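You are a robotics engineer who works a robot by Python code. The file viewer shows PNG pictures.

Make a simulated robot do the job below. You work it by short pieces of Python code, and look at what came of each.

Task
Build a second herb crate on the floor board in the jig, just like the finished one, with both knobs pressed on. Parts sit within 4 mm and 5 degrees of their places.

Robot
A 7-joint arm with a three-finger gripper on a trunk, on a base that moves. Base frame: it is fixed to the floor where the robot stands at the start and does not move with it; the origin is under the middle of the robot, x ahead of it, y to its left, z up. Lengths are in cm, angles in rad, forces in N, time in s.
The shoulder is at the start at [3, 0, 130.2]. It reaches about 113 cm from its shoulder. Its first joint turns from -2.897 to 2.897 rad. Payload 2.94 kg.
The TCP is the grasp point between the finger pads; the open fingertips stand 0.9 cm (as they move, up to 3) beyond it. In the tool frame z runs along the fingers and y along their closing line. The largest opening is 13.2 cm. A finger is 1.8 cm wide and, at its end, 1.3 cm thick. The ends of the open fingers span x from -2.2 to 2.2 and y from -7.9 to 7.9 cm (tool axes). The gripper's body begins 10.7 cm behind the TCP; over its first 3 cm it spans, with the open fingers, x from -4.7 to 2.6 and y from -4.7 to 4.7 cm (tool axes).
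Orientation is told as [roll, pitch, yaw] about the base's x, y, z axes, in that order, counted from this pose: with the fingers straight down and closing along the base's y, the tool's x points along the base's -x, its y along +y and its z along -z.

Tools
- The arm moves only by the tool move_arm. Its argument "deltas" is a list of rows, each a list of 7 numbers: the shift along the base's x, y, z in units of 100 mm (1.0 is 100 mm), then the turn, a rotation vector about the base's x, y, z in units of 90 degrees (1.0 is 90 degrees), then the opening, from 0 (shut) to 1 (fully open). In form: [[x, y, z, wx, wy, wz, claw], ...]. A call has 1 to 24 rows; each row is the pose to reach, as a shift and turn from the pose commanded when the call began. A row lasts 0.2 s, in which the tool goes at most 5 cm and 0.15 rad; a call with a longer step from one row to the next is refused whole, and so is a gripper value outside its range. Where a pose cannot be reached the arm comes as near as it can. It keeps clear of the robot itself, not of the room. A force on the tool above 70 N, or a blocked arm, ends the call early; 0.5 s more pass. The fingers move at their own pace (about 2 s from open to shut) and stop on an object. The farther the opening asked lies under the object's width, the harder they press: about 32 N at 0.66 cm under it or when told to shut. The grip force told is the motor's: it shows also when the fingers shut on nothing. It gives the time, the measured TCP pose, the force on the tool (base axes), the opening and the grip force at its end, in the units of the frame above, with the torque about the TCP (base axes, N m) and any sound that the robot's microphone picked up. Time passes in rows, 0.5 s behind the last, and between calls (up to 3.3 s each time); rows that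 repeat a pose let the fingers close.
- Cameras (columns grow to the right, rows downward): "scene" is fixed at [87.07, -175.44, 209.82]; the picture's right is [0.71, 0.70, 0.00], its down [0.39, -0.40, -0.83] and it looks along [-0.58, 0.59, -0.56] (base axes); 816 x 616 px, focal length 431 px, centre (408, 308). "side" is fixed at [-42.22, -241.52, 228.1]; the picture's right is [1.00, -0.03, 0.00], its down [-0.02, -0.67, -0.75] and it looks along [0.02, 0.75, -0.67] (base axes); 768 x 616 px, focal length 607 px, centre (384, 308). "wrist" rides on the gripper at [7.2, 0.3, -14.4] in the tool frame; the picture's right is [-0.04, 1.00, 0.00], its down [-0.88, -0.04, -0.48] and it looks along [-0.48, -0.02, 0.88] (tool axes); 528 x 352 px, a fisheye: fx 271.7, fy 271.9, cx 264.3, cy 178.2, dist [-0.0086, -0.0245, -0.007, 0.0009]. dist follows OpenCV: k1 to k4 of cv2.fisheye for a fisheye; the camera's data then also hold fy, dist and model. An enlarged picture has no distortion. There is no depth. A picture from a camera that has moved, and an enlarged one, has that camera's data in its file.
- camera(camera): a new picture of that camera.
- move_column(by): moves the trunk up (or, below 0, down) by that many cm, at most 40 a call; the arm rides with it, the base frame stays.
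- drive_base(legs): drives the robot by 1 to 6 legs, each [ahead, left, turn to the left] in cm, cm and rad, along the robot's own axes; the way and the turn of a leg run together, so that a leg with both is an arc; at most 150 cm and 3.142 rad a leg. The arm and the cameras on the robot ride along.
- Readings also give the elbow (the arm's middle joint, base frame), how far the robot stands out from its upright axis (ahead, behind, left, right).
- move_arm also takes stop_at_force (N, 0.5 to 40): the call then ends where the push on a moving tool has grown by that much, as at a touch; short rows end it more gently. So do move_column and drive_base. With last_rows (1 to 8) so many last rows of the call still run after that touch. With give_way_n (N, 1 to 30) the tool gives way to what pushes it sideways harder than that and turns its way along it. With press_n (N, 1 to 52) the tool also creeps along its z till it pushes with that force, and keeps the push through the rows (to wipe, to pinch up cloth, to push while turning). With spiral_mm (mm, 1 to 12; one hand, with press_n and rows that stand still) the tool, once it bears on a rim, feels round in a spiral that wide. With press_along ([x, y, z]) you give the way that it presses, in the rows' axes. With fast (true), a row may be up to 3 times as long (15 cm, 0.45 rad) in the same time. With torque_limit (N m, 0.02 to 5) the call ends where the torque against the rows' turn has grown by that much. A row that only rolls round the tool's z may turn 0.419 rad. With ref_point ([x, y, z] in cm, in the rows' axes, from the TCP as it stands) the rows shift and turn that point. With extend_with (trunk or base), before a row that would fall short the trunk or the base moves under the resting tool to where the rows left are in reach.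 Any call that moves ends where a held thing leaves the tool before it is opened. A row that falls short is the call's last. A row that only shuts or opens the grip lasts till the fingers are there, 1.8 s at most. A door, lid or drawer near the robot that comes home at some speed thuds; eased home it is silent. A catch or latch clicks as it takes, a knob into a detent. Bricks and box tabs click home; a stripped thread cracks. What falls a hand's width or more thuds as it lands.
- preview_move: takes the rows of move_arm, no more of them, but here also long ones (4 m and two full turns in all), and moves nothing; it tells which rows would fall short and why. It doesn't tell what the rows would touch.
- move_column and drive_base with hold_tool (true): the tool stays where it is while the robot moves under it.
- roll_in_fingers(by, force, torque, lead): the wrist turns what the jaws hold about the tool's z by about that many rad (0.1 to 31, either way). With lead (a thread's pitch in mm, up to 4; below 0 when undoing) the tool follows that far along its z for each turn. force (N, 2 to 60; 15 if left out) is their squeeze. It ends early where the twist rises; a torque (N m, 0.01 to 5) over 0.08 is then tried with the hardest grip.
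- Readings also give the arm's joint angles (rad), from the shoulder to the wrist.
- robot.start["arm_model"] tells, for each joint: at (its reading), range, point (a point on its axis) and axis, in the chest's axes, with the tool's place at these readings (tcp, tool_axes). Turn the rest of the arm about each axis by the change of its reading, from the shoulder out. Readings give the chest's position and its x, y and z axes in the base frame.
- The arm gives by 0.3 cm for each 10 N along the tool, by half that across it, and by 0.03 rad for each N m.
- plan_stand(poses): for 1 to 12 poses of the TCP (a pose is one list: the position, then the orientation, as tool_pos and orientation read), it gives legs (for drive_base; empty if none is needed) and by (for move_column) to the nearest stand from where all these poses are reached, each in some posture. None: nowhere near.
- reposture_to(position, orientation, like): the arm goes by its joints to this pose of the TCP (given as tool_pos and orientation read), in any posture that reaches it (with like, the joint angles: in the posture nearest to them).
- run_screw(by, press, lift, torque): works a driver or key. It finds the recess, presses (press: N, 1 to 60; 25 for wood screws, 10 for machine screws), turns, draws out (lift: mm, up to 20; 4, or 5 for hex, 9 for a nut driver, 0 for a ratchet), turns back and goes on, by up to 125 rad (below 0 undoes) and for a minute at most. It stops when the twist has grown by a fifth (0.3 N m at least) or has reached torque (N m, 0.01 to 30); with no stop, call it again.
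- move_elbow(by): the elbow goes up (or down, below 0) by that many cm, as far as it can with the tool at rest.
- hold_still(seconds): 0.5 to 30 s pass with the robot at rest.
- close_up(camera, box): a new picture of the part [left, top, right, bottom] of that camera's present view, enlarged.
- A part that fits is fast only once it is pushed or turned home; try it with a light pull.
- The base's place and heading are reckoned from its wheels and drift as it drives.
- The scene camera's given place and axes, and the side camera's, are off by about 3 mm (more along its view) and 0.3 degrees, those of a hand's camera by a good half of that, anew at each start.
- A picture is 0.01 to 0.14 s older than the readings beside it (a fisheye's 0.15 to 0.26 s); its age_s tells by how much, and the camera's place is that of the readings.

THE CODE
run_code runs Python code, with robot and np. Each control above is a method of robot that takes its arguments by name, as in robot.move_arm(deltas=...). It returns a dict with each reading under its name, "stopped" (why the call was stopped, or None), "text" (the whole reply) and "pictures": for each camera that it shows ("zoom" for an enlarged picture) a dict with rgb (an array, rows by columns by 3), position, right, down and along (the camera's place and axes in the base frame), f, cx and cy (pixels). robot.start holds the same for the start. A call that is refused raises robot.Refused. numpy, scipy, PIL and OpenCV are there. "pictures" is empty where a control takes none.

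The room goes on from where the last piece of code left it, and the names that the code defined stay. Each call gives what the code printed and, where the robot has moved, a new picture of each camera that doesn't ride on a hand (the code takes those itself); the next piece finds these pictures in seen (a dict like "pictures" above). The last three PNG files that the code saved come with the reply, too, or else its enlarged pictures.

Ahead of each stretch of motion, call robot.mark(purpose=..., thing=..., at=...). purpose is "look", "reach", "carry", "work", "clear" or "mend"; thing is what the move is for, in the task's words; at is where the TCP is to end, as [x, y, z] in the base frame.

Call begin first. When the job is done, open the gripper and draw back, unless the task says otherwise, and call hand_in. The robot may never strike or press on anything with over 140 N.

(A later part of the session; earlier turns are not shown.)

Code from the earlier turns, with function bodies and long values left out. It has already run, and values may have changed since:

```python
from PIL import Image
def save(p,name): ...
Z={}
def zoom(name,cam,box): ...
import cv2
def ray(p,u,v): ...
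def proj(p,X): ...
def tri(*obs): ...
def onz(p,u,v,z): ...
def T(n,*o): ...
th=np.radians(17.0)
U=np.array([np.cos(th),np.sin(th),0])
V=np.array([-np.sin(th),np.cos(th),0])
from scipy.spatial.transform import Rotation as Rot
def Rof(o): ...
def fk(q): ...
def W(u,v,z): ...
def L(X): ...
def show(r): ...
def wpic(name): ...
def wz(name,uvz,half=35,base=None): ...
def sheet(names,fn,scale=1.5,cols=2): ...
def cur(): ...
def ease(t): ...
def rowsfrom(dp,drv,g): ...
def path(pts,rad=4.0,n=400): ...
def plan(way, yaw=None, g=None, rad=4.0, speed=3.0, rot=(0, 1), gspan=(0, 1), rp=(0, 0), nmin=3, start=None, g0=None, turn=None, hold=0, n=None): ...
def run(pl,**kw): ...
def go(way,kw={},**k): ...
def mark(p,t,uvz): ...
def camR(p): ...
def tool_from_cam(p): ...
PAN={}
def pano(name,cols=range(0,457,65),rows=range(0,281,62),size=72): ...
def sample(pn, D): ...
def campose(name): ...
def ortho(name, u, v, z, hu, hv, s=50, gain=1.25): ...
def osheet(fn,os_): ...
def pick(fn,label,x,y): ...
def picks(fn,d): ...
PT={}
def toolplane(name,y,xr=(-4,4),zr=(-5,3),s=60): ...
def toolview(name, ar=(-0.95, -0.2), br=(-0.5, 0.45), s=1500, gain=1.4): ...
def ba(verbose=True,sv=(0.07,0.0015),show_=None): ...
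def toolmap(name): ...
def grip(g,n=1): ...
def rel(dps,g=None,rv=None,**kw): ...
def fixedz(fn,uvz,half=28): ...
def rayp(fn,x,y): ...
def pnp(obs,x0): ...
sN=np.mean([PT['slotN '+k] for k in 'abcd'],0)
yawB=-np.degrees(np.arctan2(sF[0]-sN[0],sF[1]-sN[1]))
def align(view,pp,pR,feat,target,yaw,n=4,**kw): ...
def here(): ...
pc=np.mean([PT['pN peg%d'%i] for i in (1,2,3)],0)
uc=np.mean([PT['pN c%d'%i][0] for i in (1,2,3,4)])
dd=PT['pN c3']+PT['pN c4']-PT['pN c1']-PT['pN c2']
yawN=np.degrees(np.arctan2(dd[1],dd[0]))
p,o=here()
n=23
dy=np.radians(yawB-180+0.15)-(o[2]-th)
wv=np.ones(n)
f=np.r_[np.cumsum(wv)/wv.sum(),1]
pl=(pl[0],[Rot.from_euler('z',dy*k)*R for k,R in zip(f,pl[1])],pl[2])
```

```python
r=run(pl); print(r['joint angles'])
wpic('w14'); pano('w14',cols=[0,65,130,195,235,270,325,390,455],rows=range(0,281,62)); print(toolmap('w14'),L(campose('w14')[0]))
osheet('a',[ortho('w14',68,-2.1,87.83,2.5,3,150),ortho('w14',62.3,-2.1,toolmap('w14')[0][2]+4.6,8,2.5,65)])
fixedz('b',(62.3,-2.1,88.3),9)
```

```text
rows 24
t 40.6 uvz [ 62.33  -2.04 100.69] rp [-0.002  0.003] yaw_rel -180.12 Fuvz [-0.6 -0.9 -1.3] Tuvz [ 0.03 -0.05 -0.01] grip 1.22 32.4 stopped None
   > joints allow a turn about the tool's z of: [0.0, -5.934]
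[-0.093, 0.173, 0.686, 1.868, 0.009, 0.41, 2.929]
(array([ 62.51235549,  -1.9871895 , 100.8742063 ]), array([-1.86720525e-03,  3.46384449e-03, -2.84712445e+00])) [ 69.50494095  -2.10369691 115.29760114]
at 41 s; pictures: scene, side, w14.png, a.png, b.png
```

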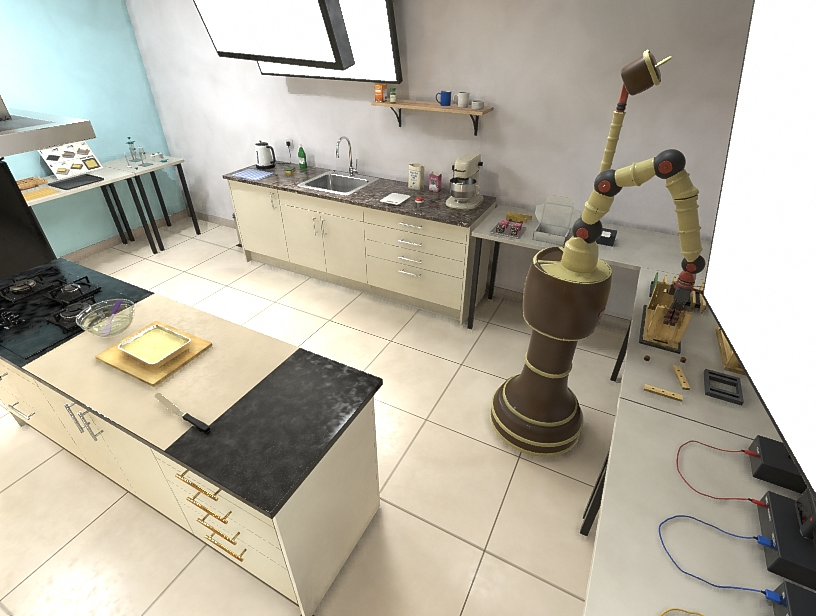

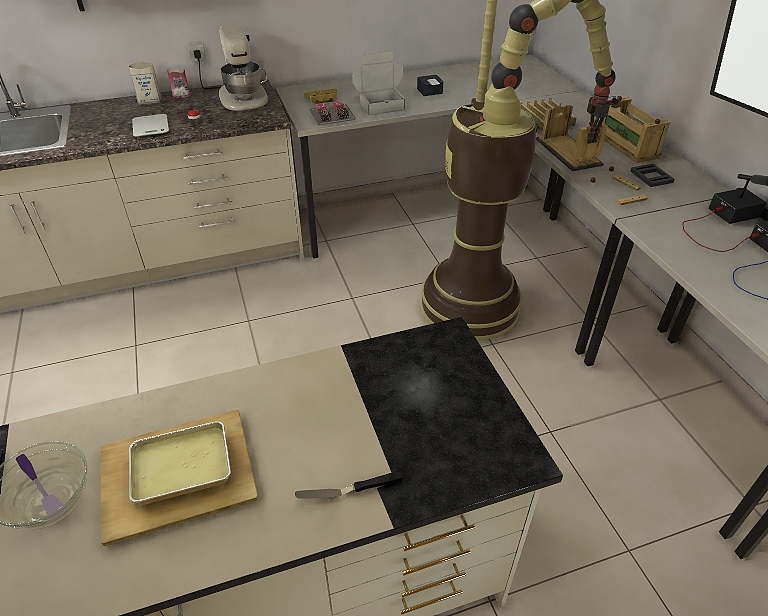

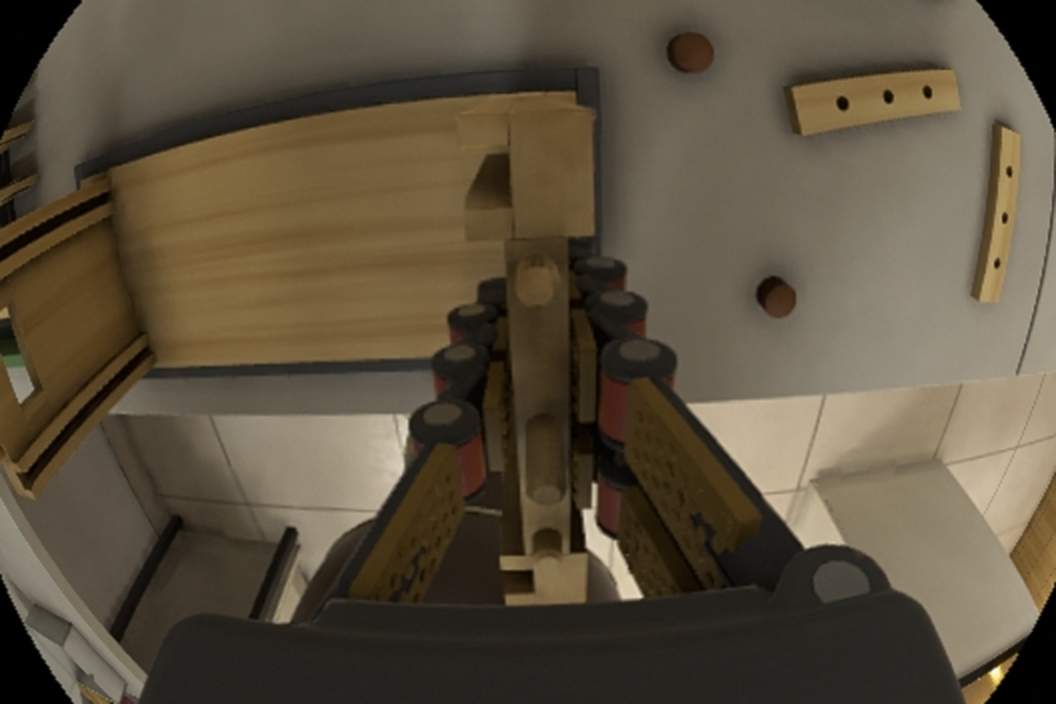

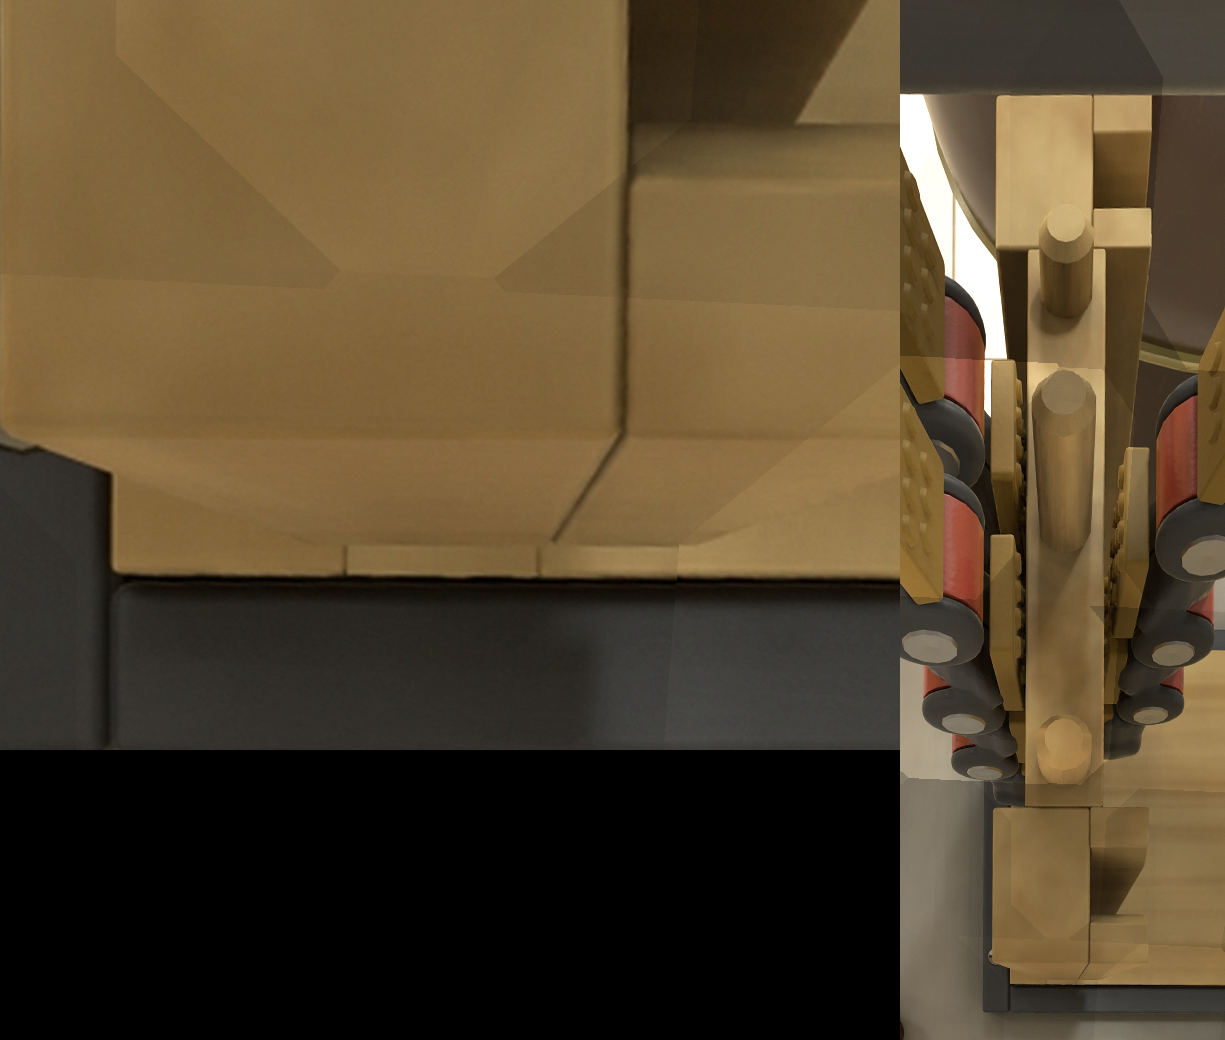

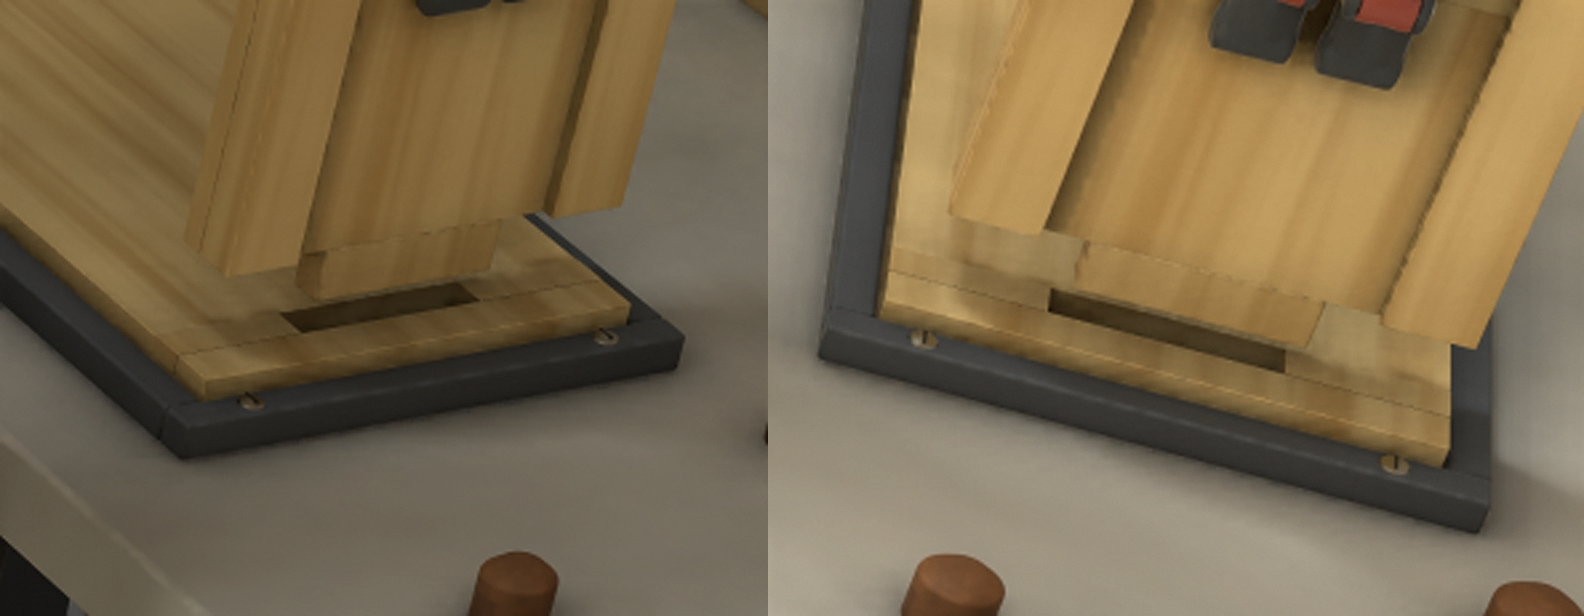

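```python
d=np.array([-0.34,-0.30,-0.65]); r=rel([d*0.5,d*0.95,d])
pano('w15',cols=[195,235,270],rows=range(0,281,62)); print(toolmap('w15'),L(campose('w15')[0]))
osheet('a',[ortho('w15',68,-2.1,87.83,2.5,3,150),ortho('w15',62.3,-2.1,toolmap('w15')[0][2]+4.6,8,2.5,65)])
fixedz('b',(62.3,-2.1,88.3),9)
```

```text
t 41.7 uvz [ 62.08  -2.4  100.35] rp [-0.002  0.003] yaw_rel -180.01 Fuvz [-0.8 -0.3 -1.8] Tuvz [ 0.01  0.03 -0.03] grip 1.22 32.1 stopped None
   > joints allow a turn about the tool's z of: [0.0, -5.934]
(array([ 62.1485962 ,  -2.33268486, 100.1233437 ]), array([-3.43756525e-04,  2.23891640e-03, -2.84548945e+00])) [ 69.15812378  -2.4163061  114.53744763]
at 42 s; pictures: scene, side, a.png, b.png
```

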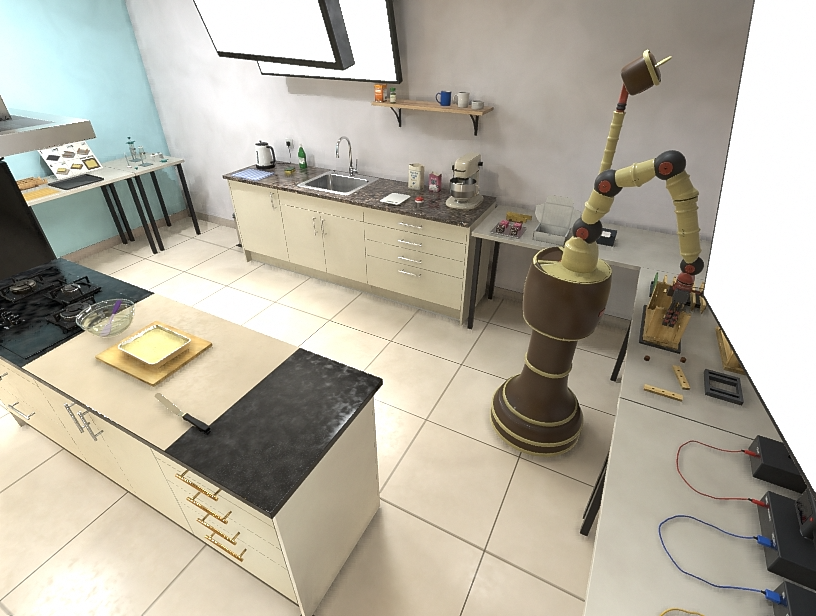

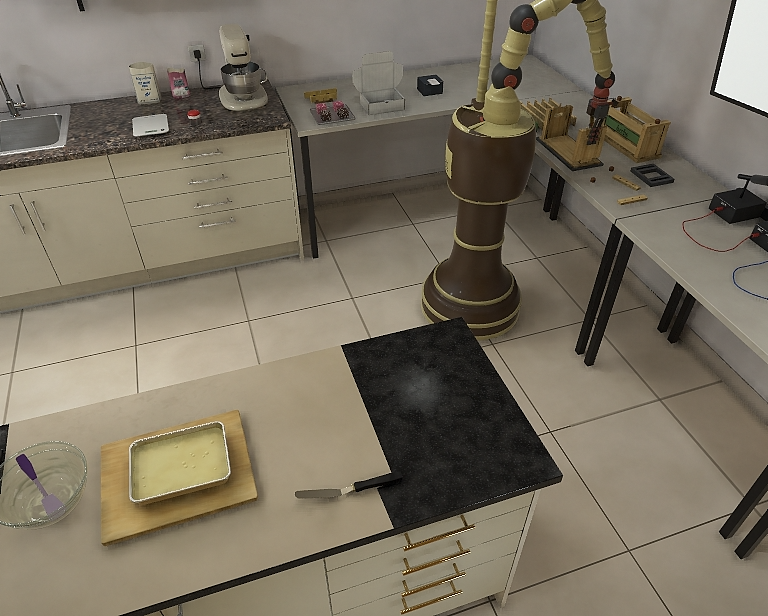

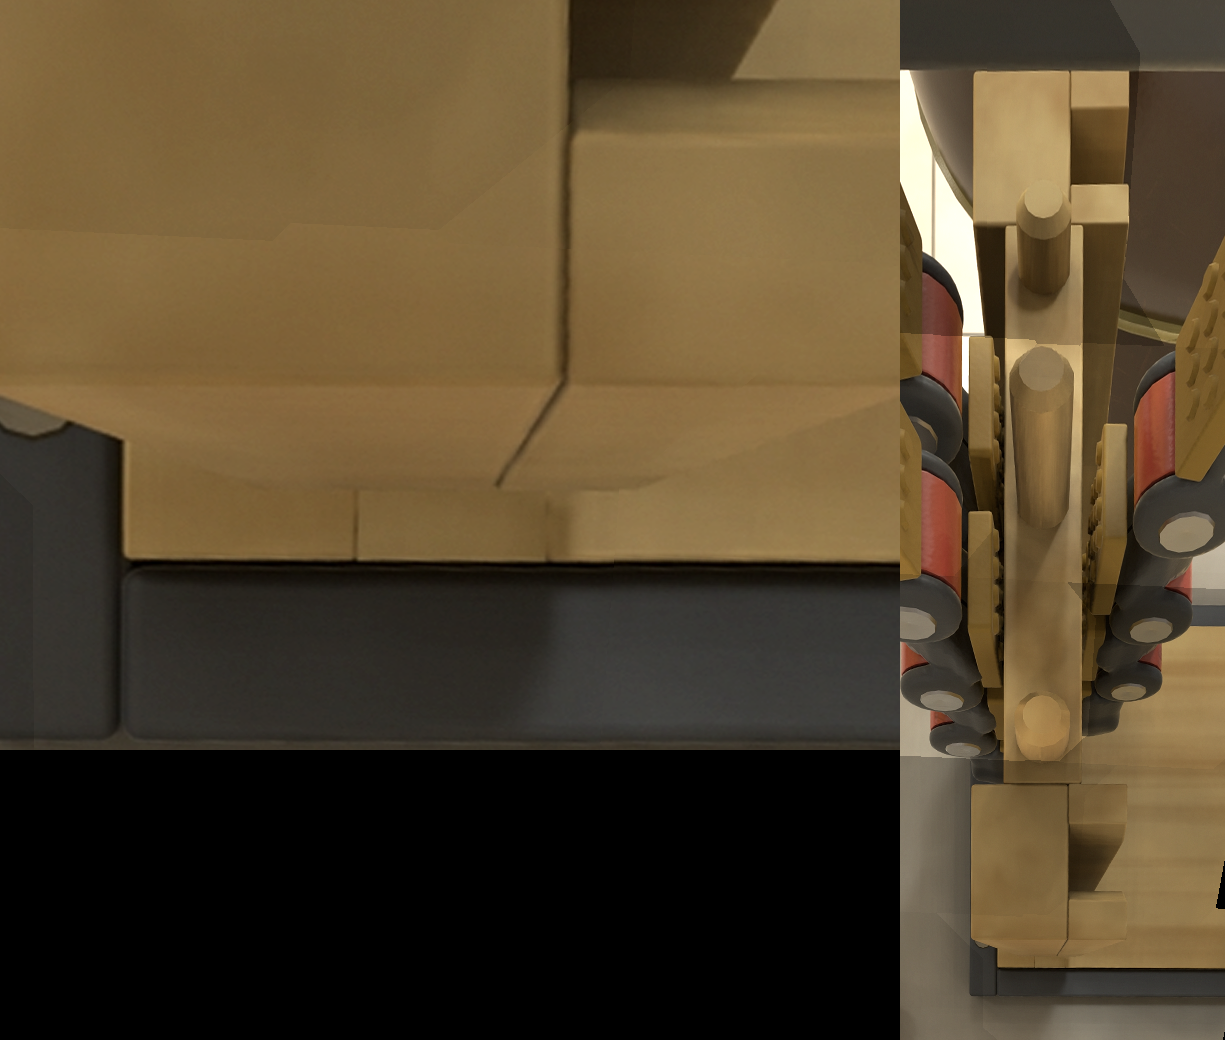

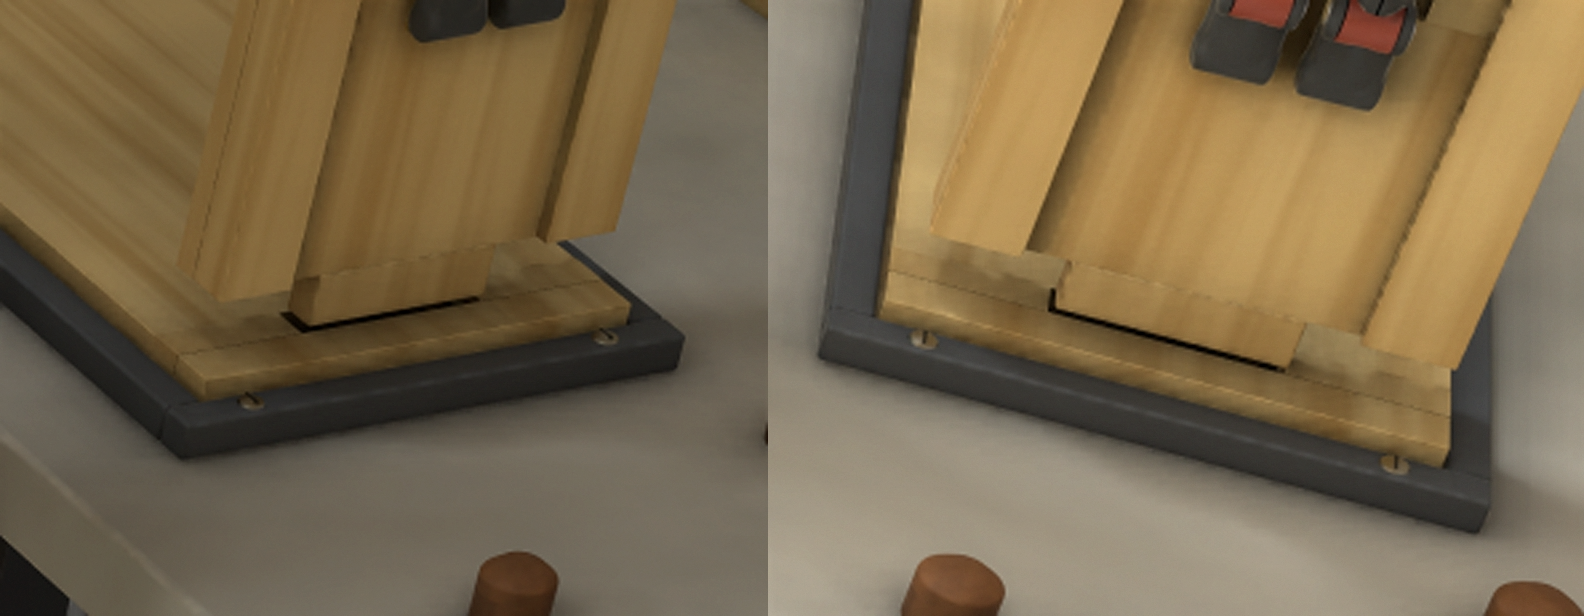

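```python
r=rel([(-0.07,0.12,-z) for z in (0.05,0.18,0.32,0.5,0.75,1.05,1.4,1.75,2.05,2.3)],stop_at_force=8)
pano('w16',cols=[195,235,270],rows=range(0,281,62)); print(toolmap('w16'),L(campose('w16')[0]))
osheet('a',[ortho('w16',68,-2.1,87.83,2.5,3,150),ortho('w16',62.3,-2.1,toolmap('w16')[0][2]+4.6,8,2.5,65)])
fixedz('b',(62.3,-2.1,88.3),9)
```

```text
t 44.2 uvz [62.05 -2.31 98.31] rp [-0.004  0.001] yaw_rel -180.12 Fuvz [ 0.3  0.6 -1.1] Tuvz [ 0.03 -0.04 -0.01] grip 1.22 32.0 stopped stopped in row 10: the force on the tool changed by as much as was asked; the commanded pose now lies on the row's line, as far along as the tool got
   > joints allow a turn about the tool's z of: [0.0, -5.934]
   > stopped in row 10: the force on the tool changed by as much as was asked; the commanded pose now lies on the row's line, as far along as the tool got
(array([62.06156339, -2.3016385 , 98.26245869]), array([-3.31357572e-03,  1.20107732e-03, -2.84804099e+00])) [ 69.08667831  -2.4461812  112.66827637]
at 44 s; pictures: scene, side, a.png, b.png
```

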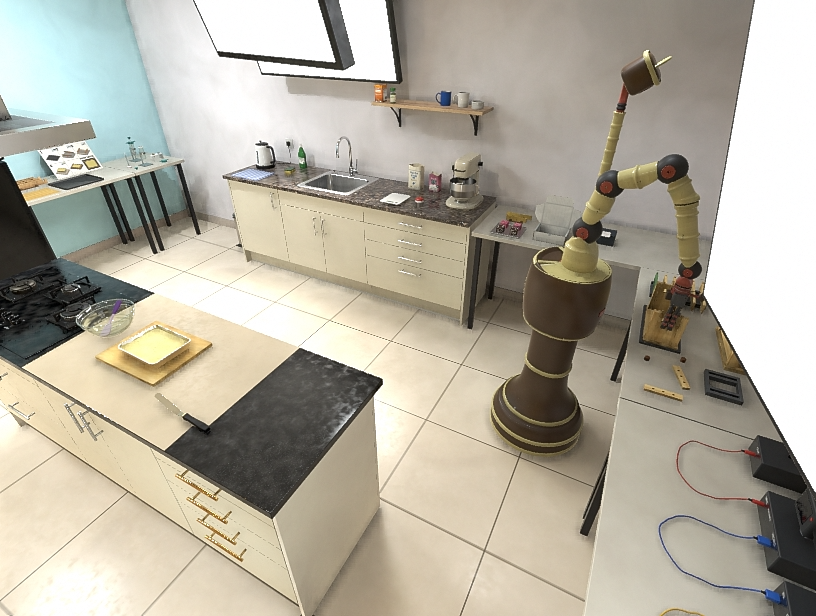

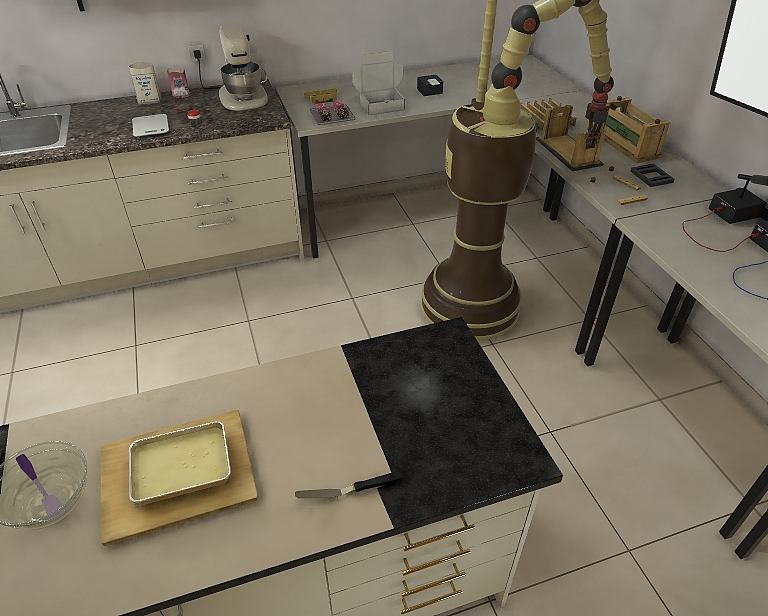

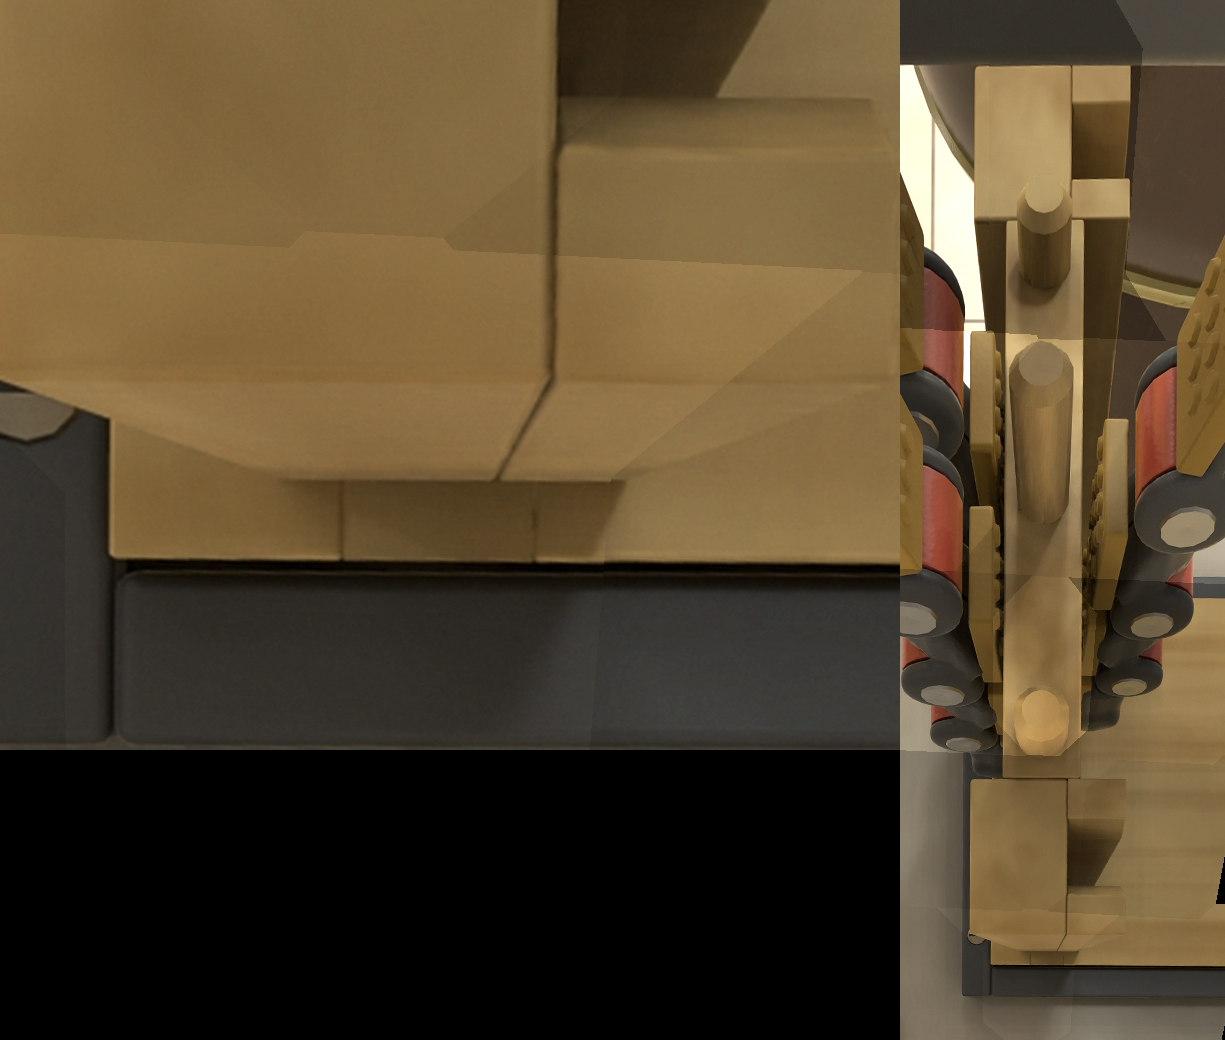

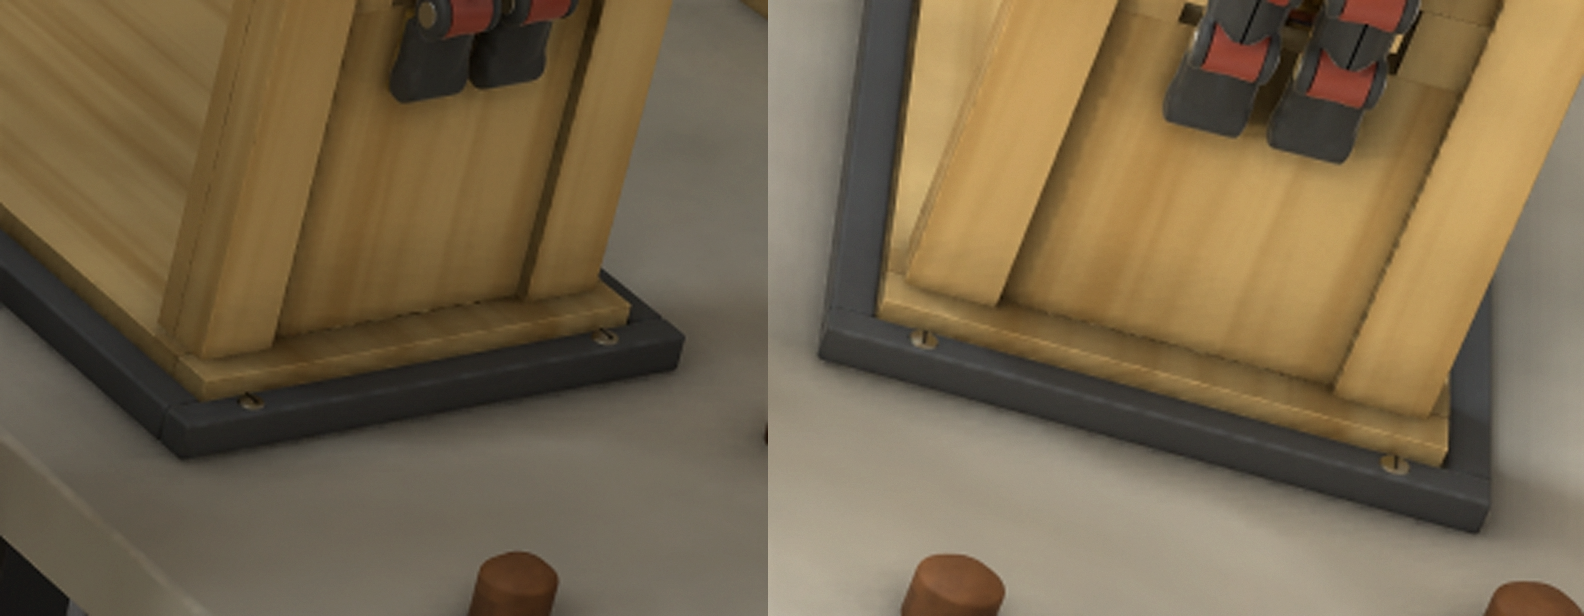

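```python
def vortho(name,u,v,z,hv,hz,s=50,gain=1.3,dudv=0.0):
    zz,vv=np.meshgrid(z+hz-(np.arange(int(2*hz*s))+.5)/s,v-hv+(np.arange(int(2*hv*s))+.5)/s,indexing='ij')
    X=(u+dudv*(vv-v))[...,None]*U+vv[...,None]*V+zz[...,None]*np.array([0,0,1.]); c,R=campose(name)
    D=(X-c)@R@camR(PAN[name]['base']).T
    im=np.clip(sample(PAN[name],D/np.linalg.norm(D,axis=-1,keepdims=True))*gain,0,255).astype(np.uint8).copy()
    for k in range(int(np.ceil(z-hz)),int(z+hz)+1):
        y=int((z+hz-k)*s); cv2.line(im,(0,y),(25,y),(255,0,0),1); cv2.putText(im,str(k),(28,y+4),0,0.4,(255,0,0))
    return im
Image.fromarray(np.vstack([vortho('w1',57.38,48.9,89,15,3.5,dudv=0.005),vortho('w1',57.65,48.9,89,15,3.5,dudv=0.005),vortho('w7',70.83,48.9,89,15,3.5,dudv=0.005)])).save('a.png')
s,c=Z['side'],Z['scene']
for n,a,b in [('tip1',(432,99),(1203-768,131)),('tip2',(510,84),(1308-768,158)),('post',(203,358),(908-768,283))]:
    X,e=tri((s,*a),(c,*b)); print(n,L(X).round(2),e)
```

```text
tip1 [60.8  -3.72 95.73] [0.32, 0.32]
tip2 [63.42 -3.71 95.73] [0.35, 0.35]
post [55.41 -3.14 88.06] [0.32, 0.32]
at 44 s; pictures: a.png
```

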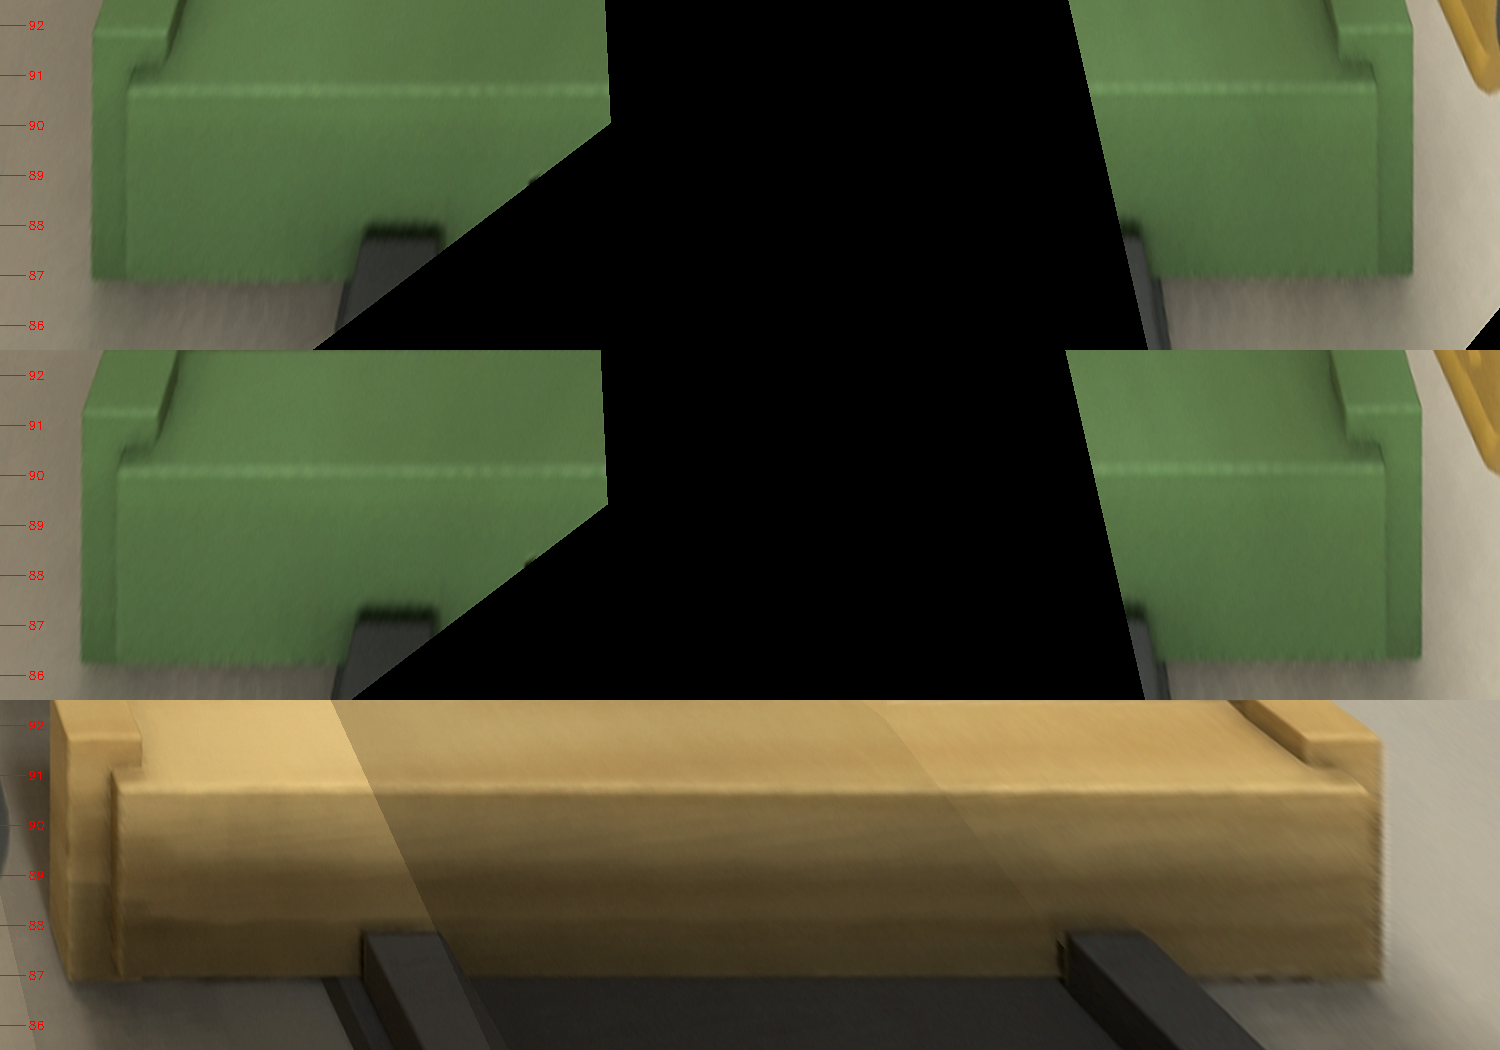

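```python
SL=[(PT['nubN%d'%i]+PT['nubF%d'%i])/2 for i in range(6)]
yawS=-np.degrees(np.mean([np.arctan2(*(PT['nubF%d'%i]-PT['nubN%d'%i])[:2]) for i in range(6)])); print(np.round(SL,2),yawS)
p,o=here()
mark('clear','second end panel',(p[0],p[1],110))
r=grip(3.0)
mark('reach','plain slat for the back, bottom row',(SL[5][0],SL[5][1],90.4))
r=go([(p[0],p[1]+0.1,111),(SL[5][0]-3,SL[5][1]-14,111),(SL[5][0],SL[5][1],104),(SL[5][0],SL[5][1],95)],rad=[2.5,6,5],yaw=-90+yawS,rot=(0.14,0.92),start=(p,o),speed=3.6,hold=1)
wpic('w17'); pano('w17',cols=[0,65,130,195,235,270,325,390,455],rows=range(0,281,62)); print(toolmap('w17'),L(campose('w17')[0]))
osheet('a',[ortho('w17',69,46,91.19,14,13,40)])
```

```text
[[57.97 48.94 91.19]
 [62.46 48.91 91.19]
 [66.94 48.89 91.19]
 [71.43 48.86 91.19]
 [75.92 48.83 91.19]
 [80.4  48.8  91.19]] -0.28485040164797315
t 45.2 uvz [62.01 -2.33 98.31] rp [-0.002  0.001] yaw_rel -180.12 Fuvz [0.1 0.2 0.7] Tuvz [0.01 0.04 0.01] grip 3.02 0.0 stopped None
   > mean force: [0.16, 0.13, 0.24]
   > joints allow a turn about the tool's z of: [0.0, -5.934]
rows 22
t 50.0 uvz [80.26 48.92 94.89] rp [ 0.002 -0.004] yaw_rel -90.17 Fuvz [ 0.1 -0.3 -0.6] Tuvz [0.01 0.03 0.03] grip 3.02 0.0 stopped None
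   > joints allow a turn about the tool's z of: [0.698, -5.061]
(array([80.50985526, 49.06709479, 94.79816244]), array([ 0.00264231, -0.00260832, -1.27975555])) [ 80.58639772  56.14565552 109.17755317]
at 50 s; pictures: scene, side, w17.png, a.png
```

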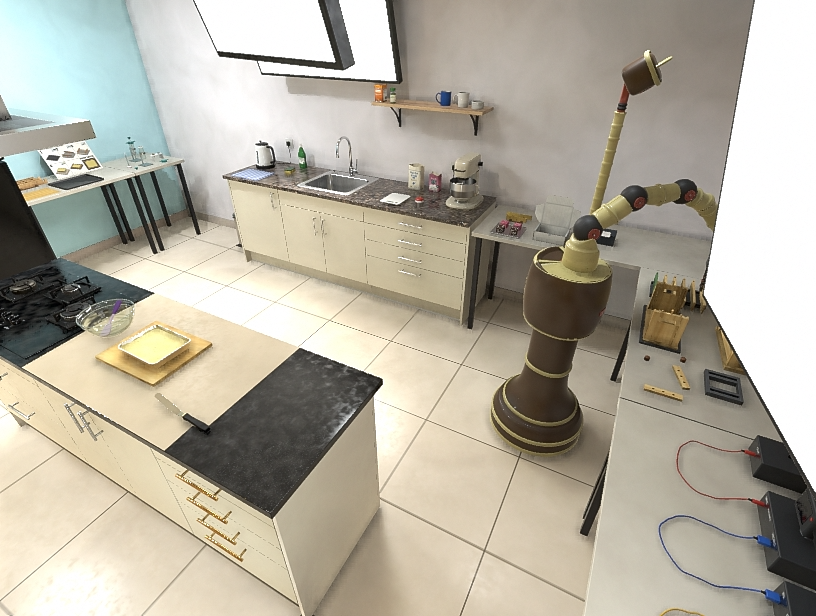

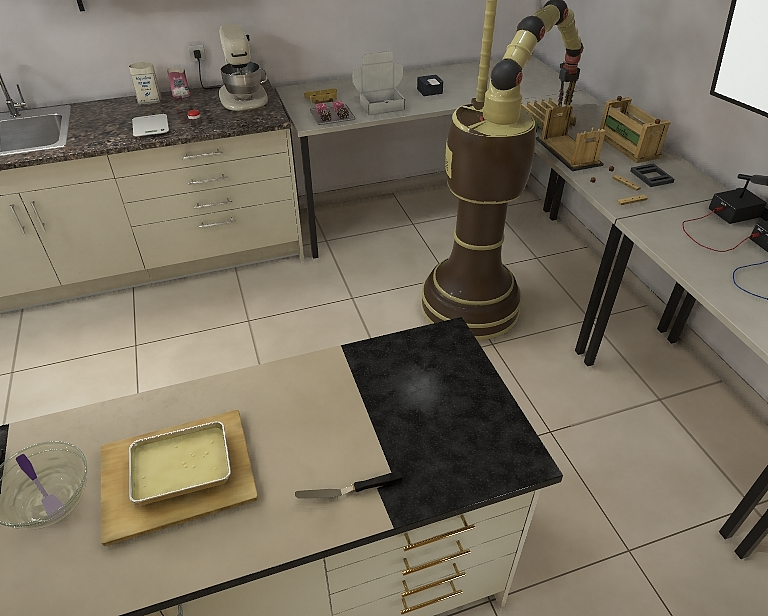

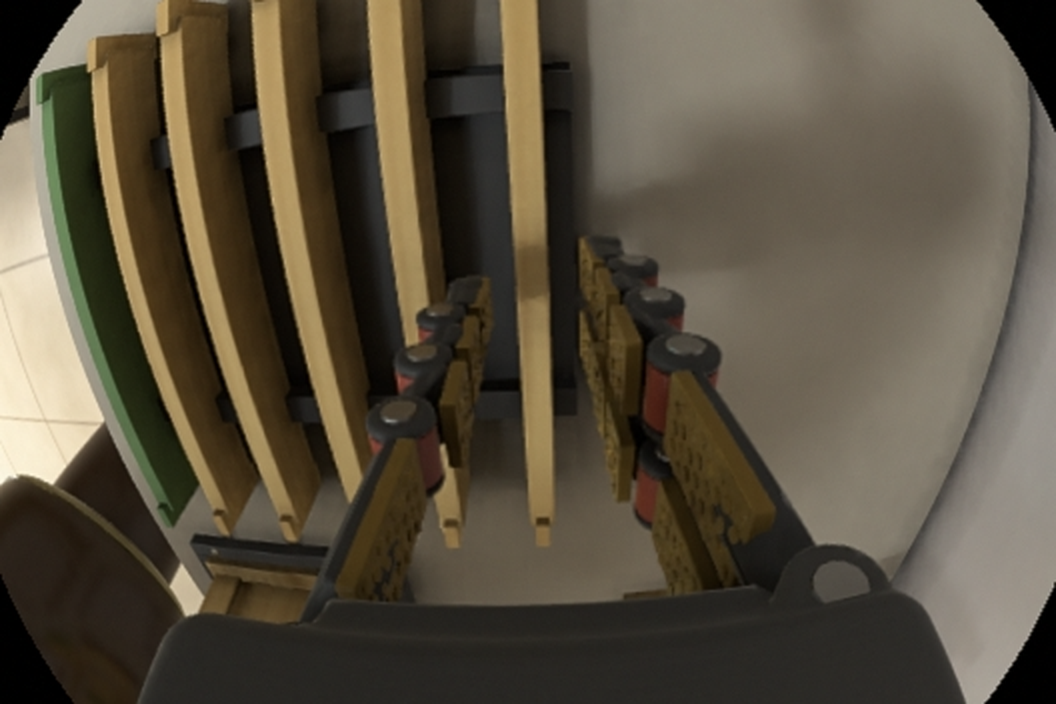

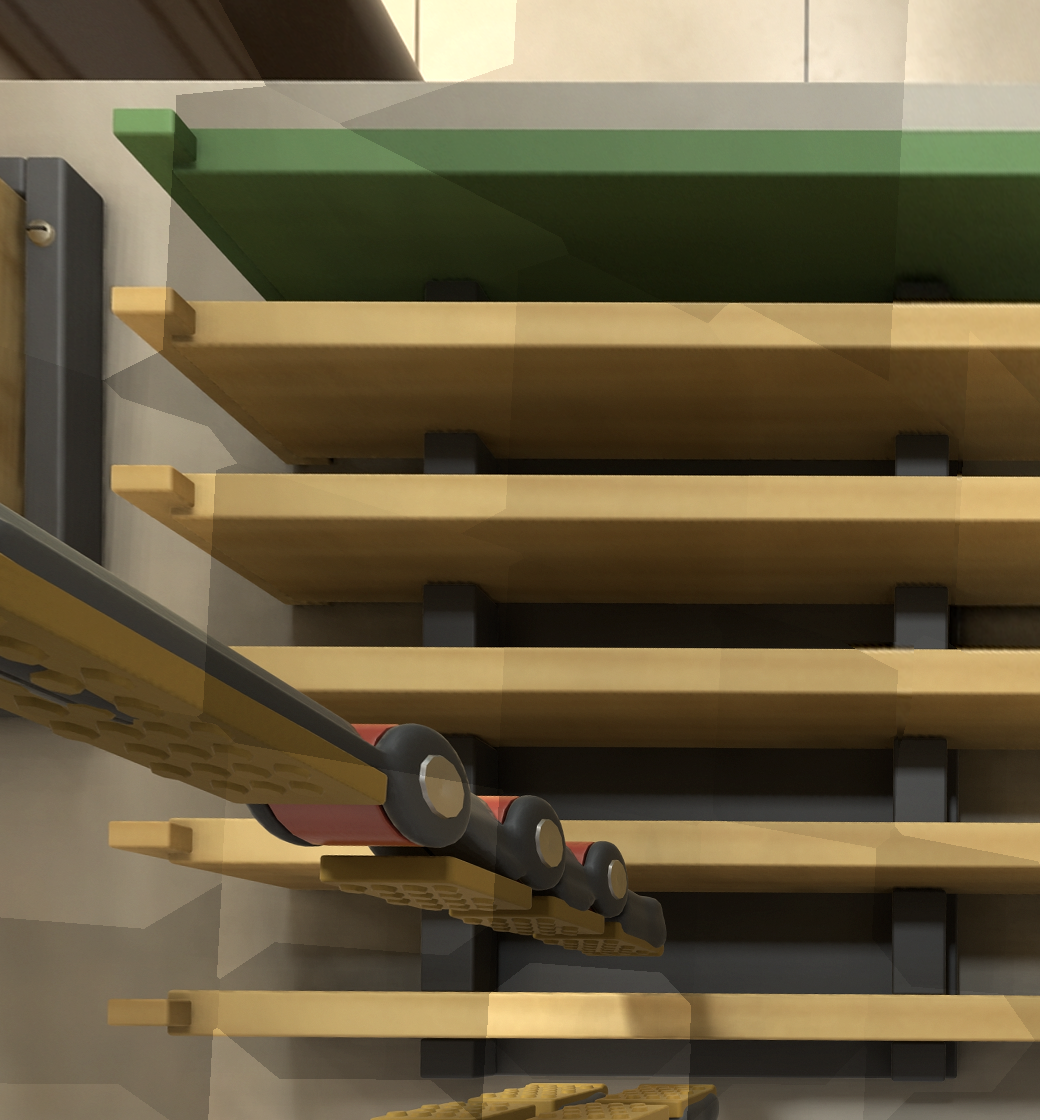

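```python
d=np.array([-0.10,-0.18,-4.58]); r=rel([d*[.6,.6,.2],d*[1,1,.58],d*[1,1,.9],d])
r=grip(0)
wpic('w18'); pano('w18',cols=[0,65,130,195,235,270],rows=range(0,281,62)); print(toolmap('w18'),L(campose('w18')[0]))
osheet('a',[ortho('w18',72,49,90.6,11,16,45)])
```

```text
t 51.2 uvz [80.1  48.75 90.43] rp [ 0.004 -0.004] yaw_rel -90.22 Fuvz [ 0.9 -0.1  0.3] Tuvz [ 0.02 -0.05  0.  ] grip 3.02 0.0 stopped None
   > joints allow a turn about the tool's z of: [0.698, -5.061]
t 52.9 uvz [80.12 48.77 90.46] rp [ 0.002 -0.004] yaw_rel -90.17 Fuvz [-0.4 -0.2  0.4] Tuvz [-0.01  0.01  0.01] grip 1.19 32.3 stopped None
   > mean force: [-0.64, -0.02, -0.2]
   > joints allow a turn about the tool's z of: [0.698, -5.061]
(array([80.40011291, 48.69280482, 90.44116496]), array([ 0.00153511, -0.00309494, -1.27870789])) [ 80.48503256  55.77911064 104.81786829]
at 53 s; pictures: scene, side, w18.png, a.png
```

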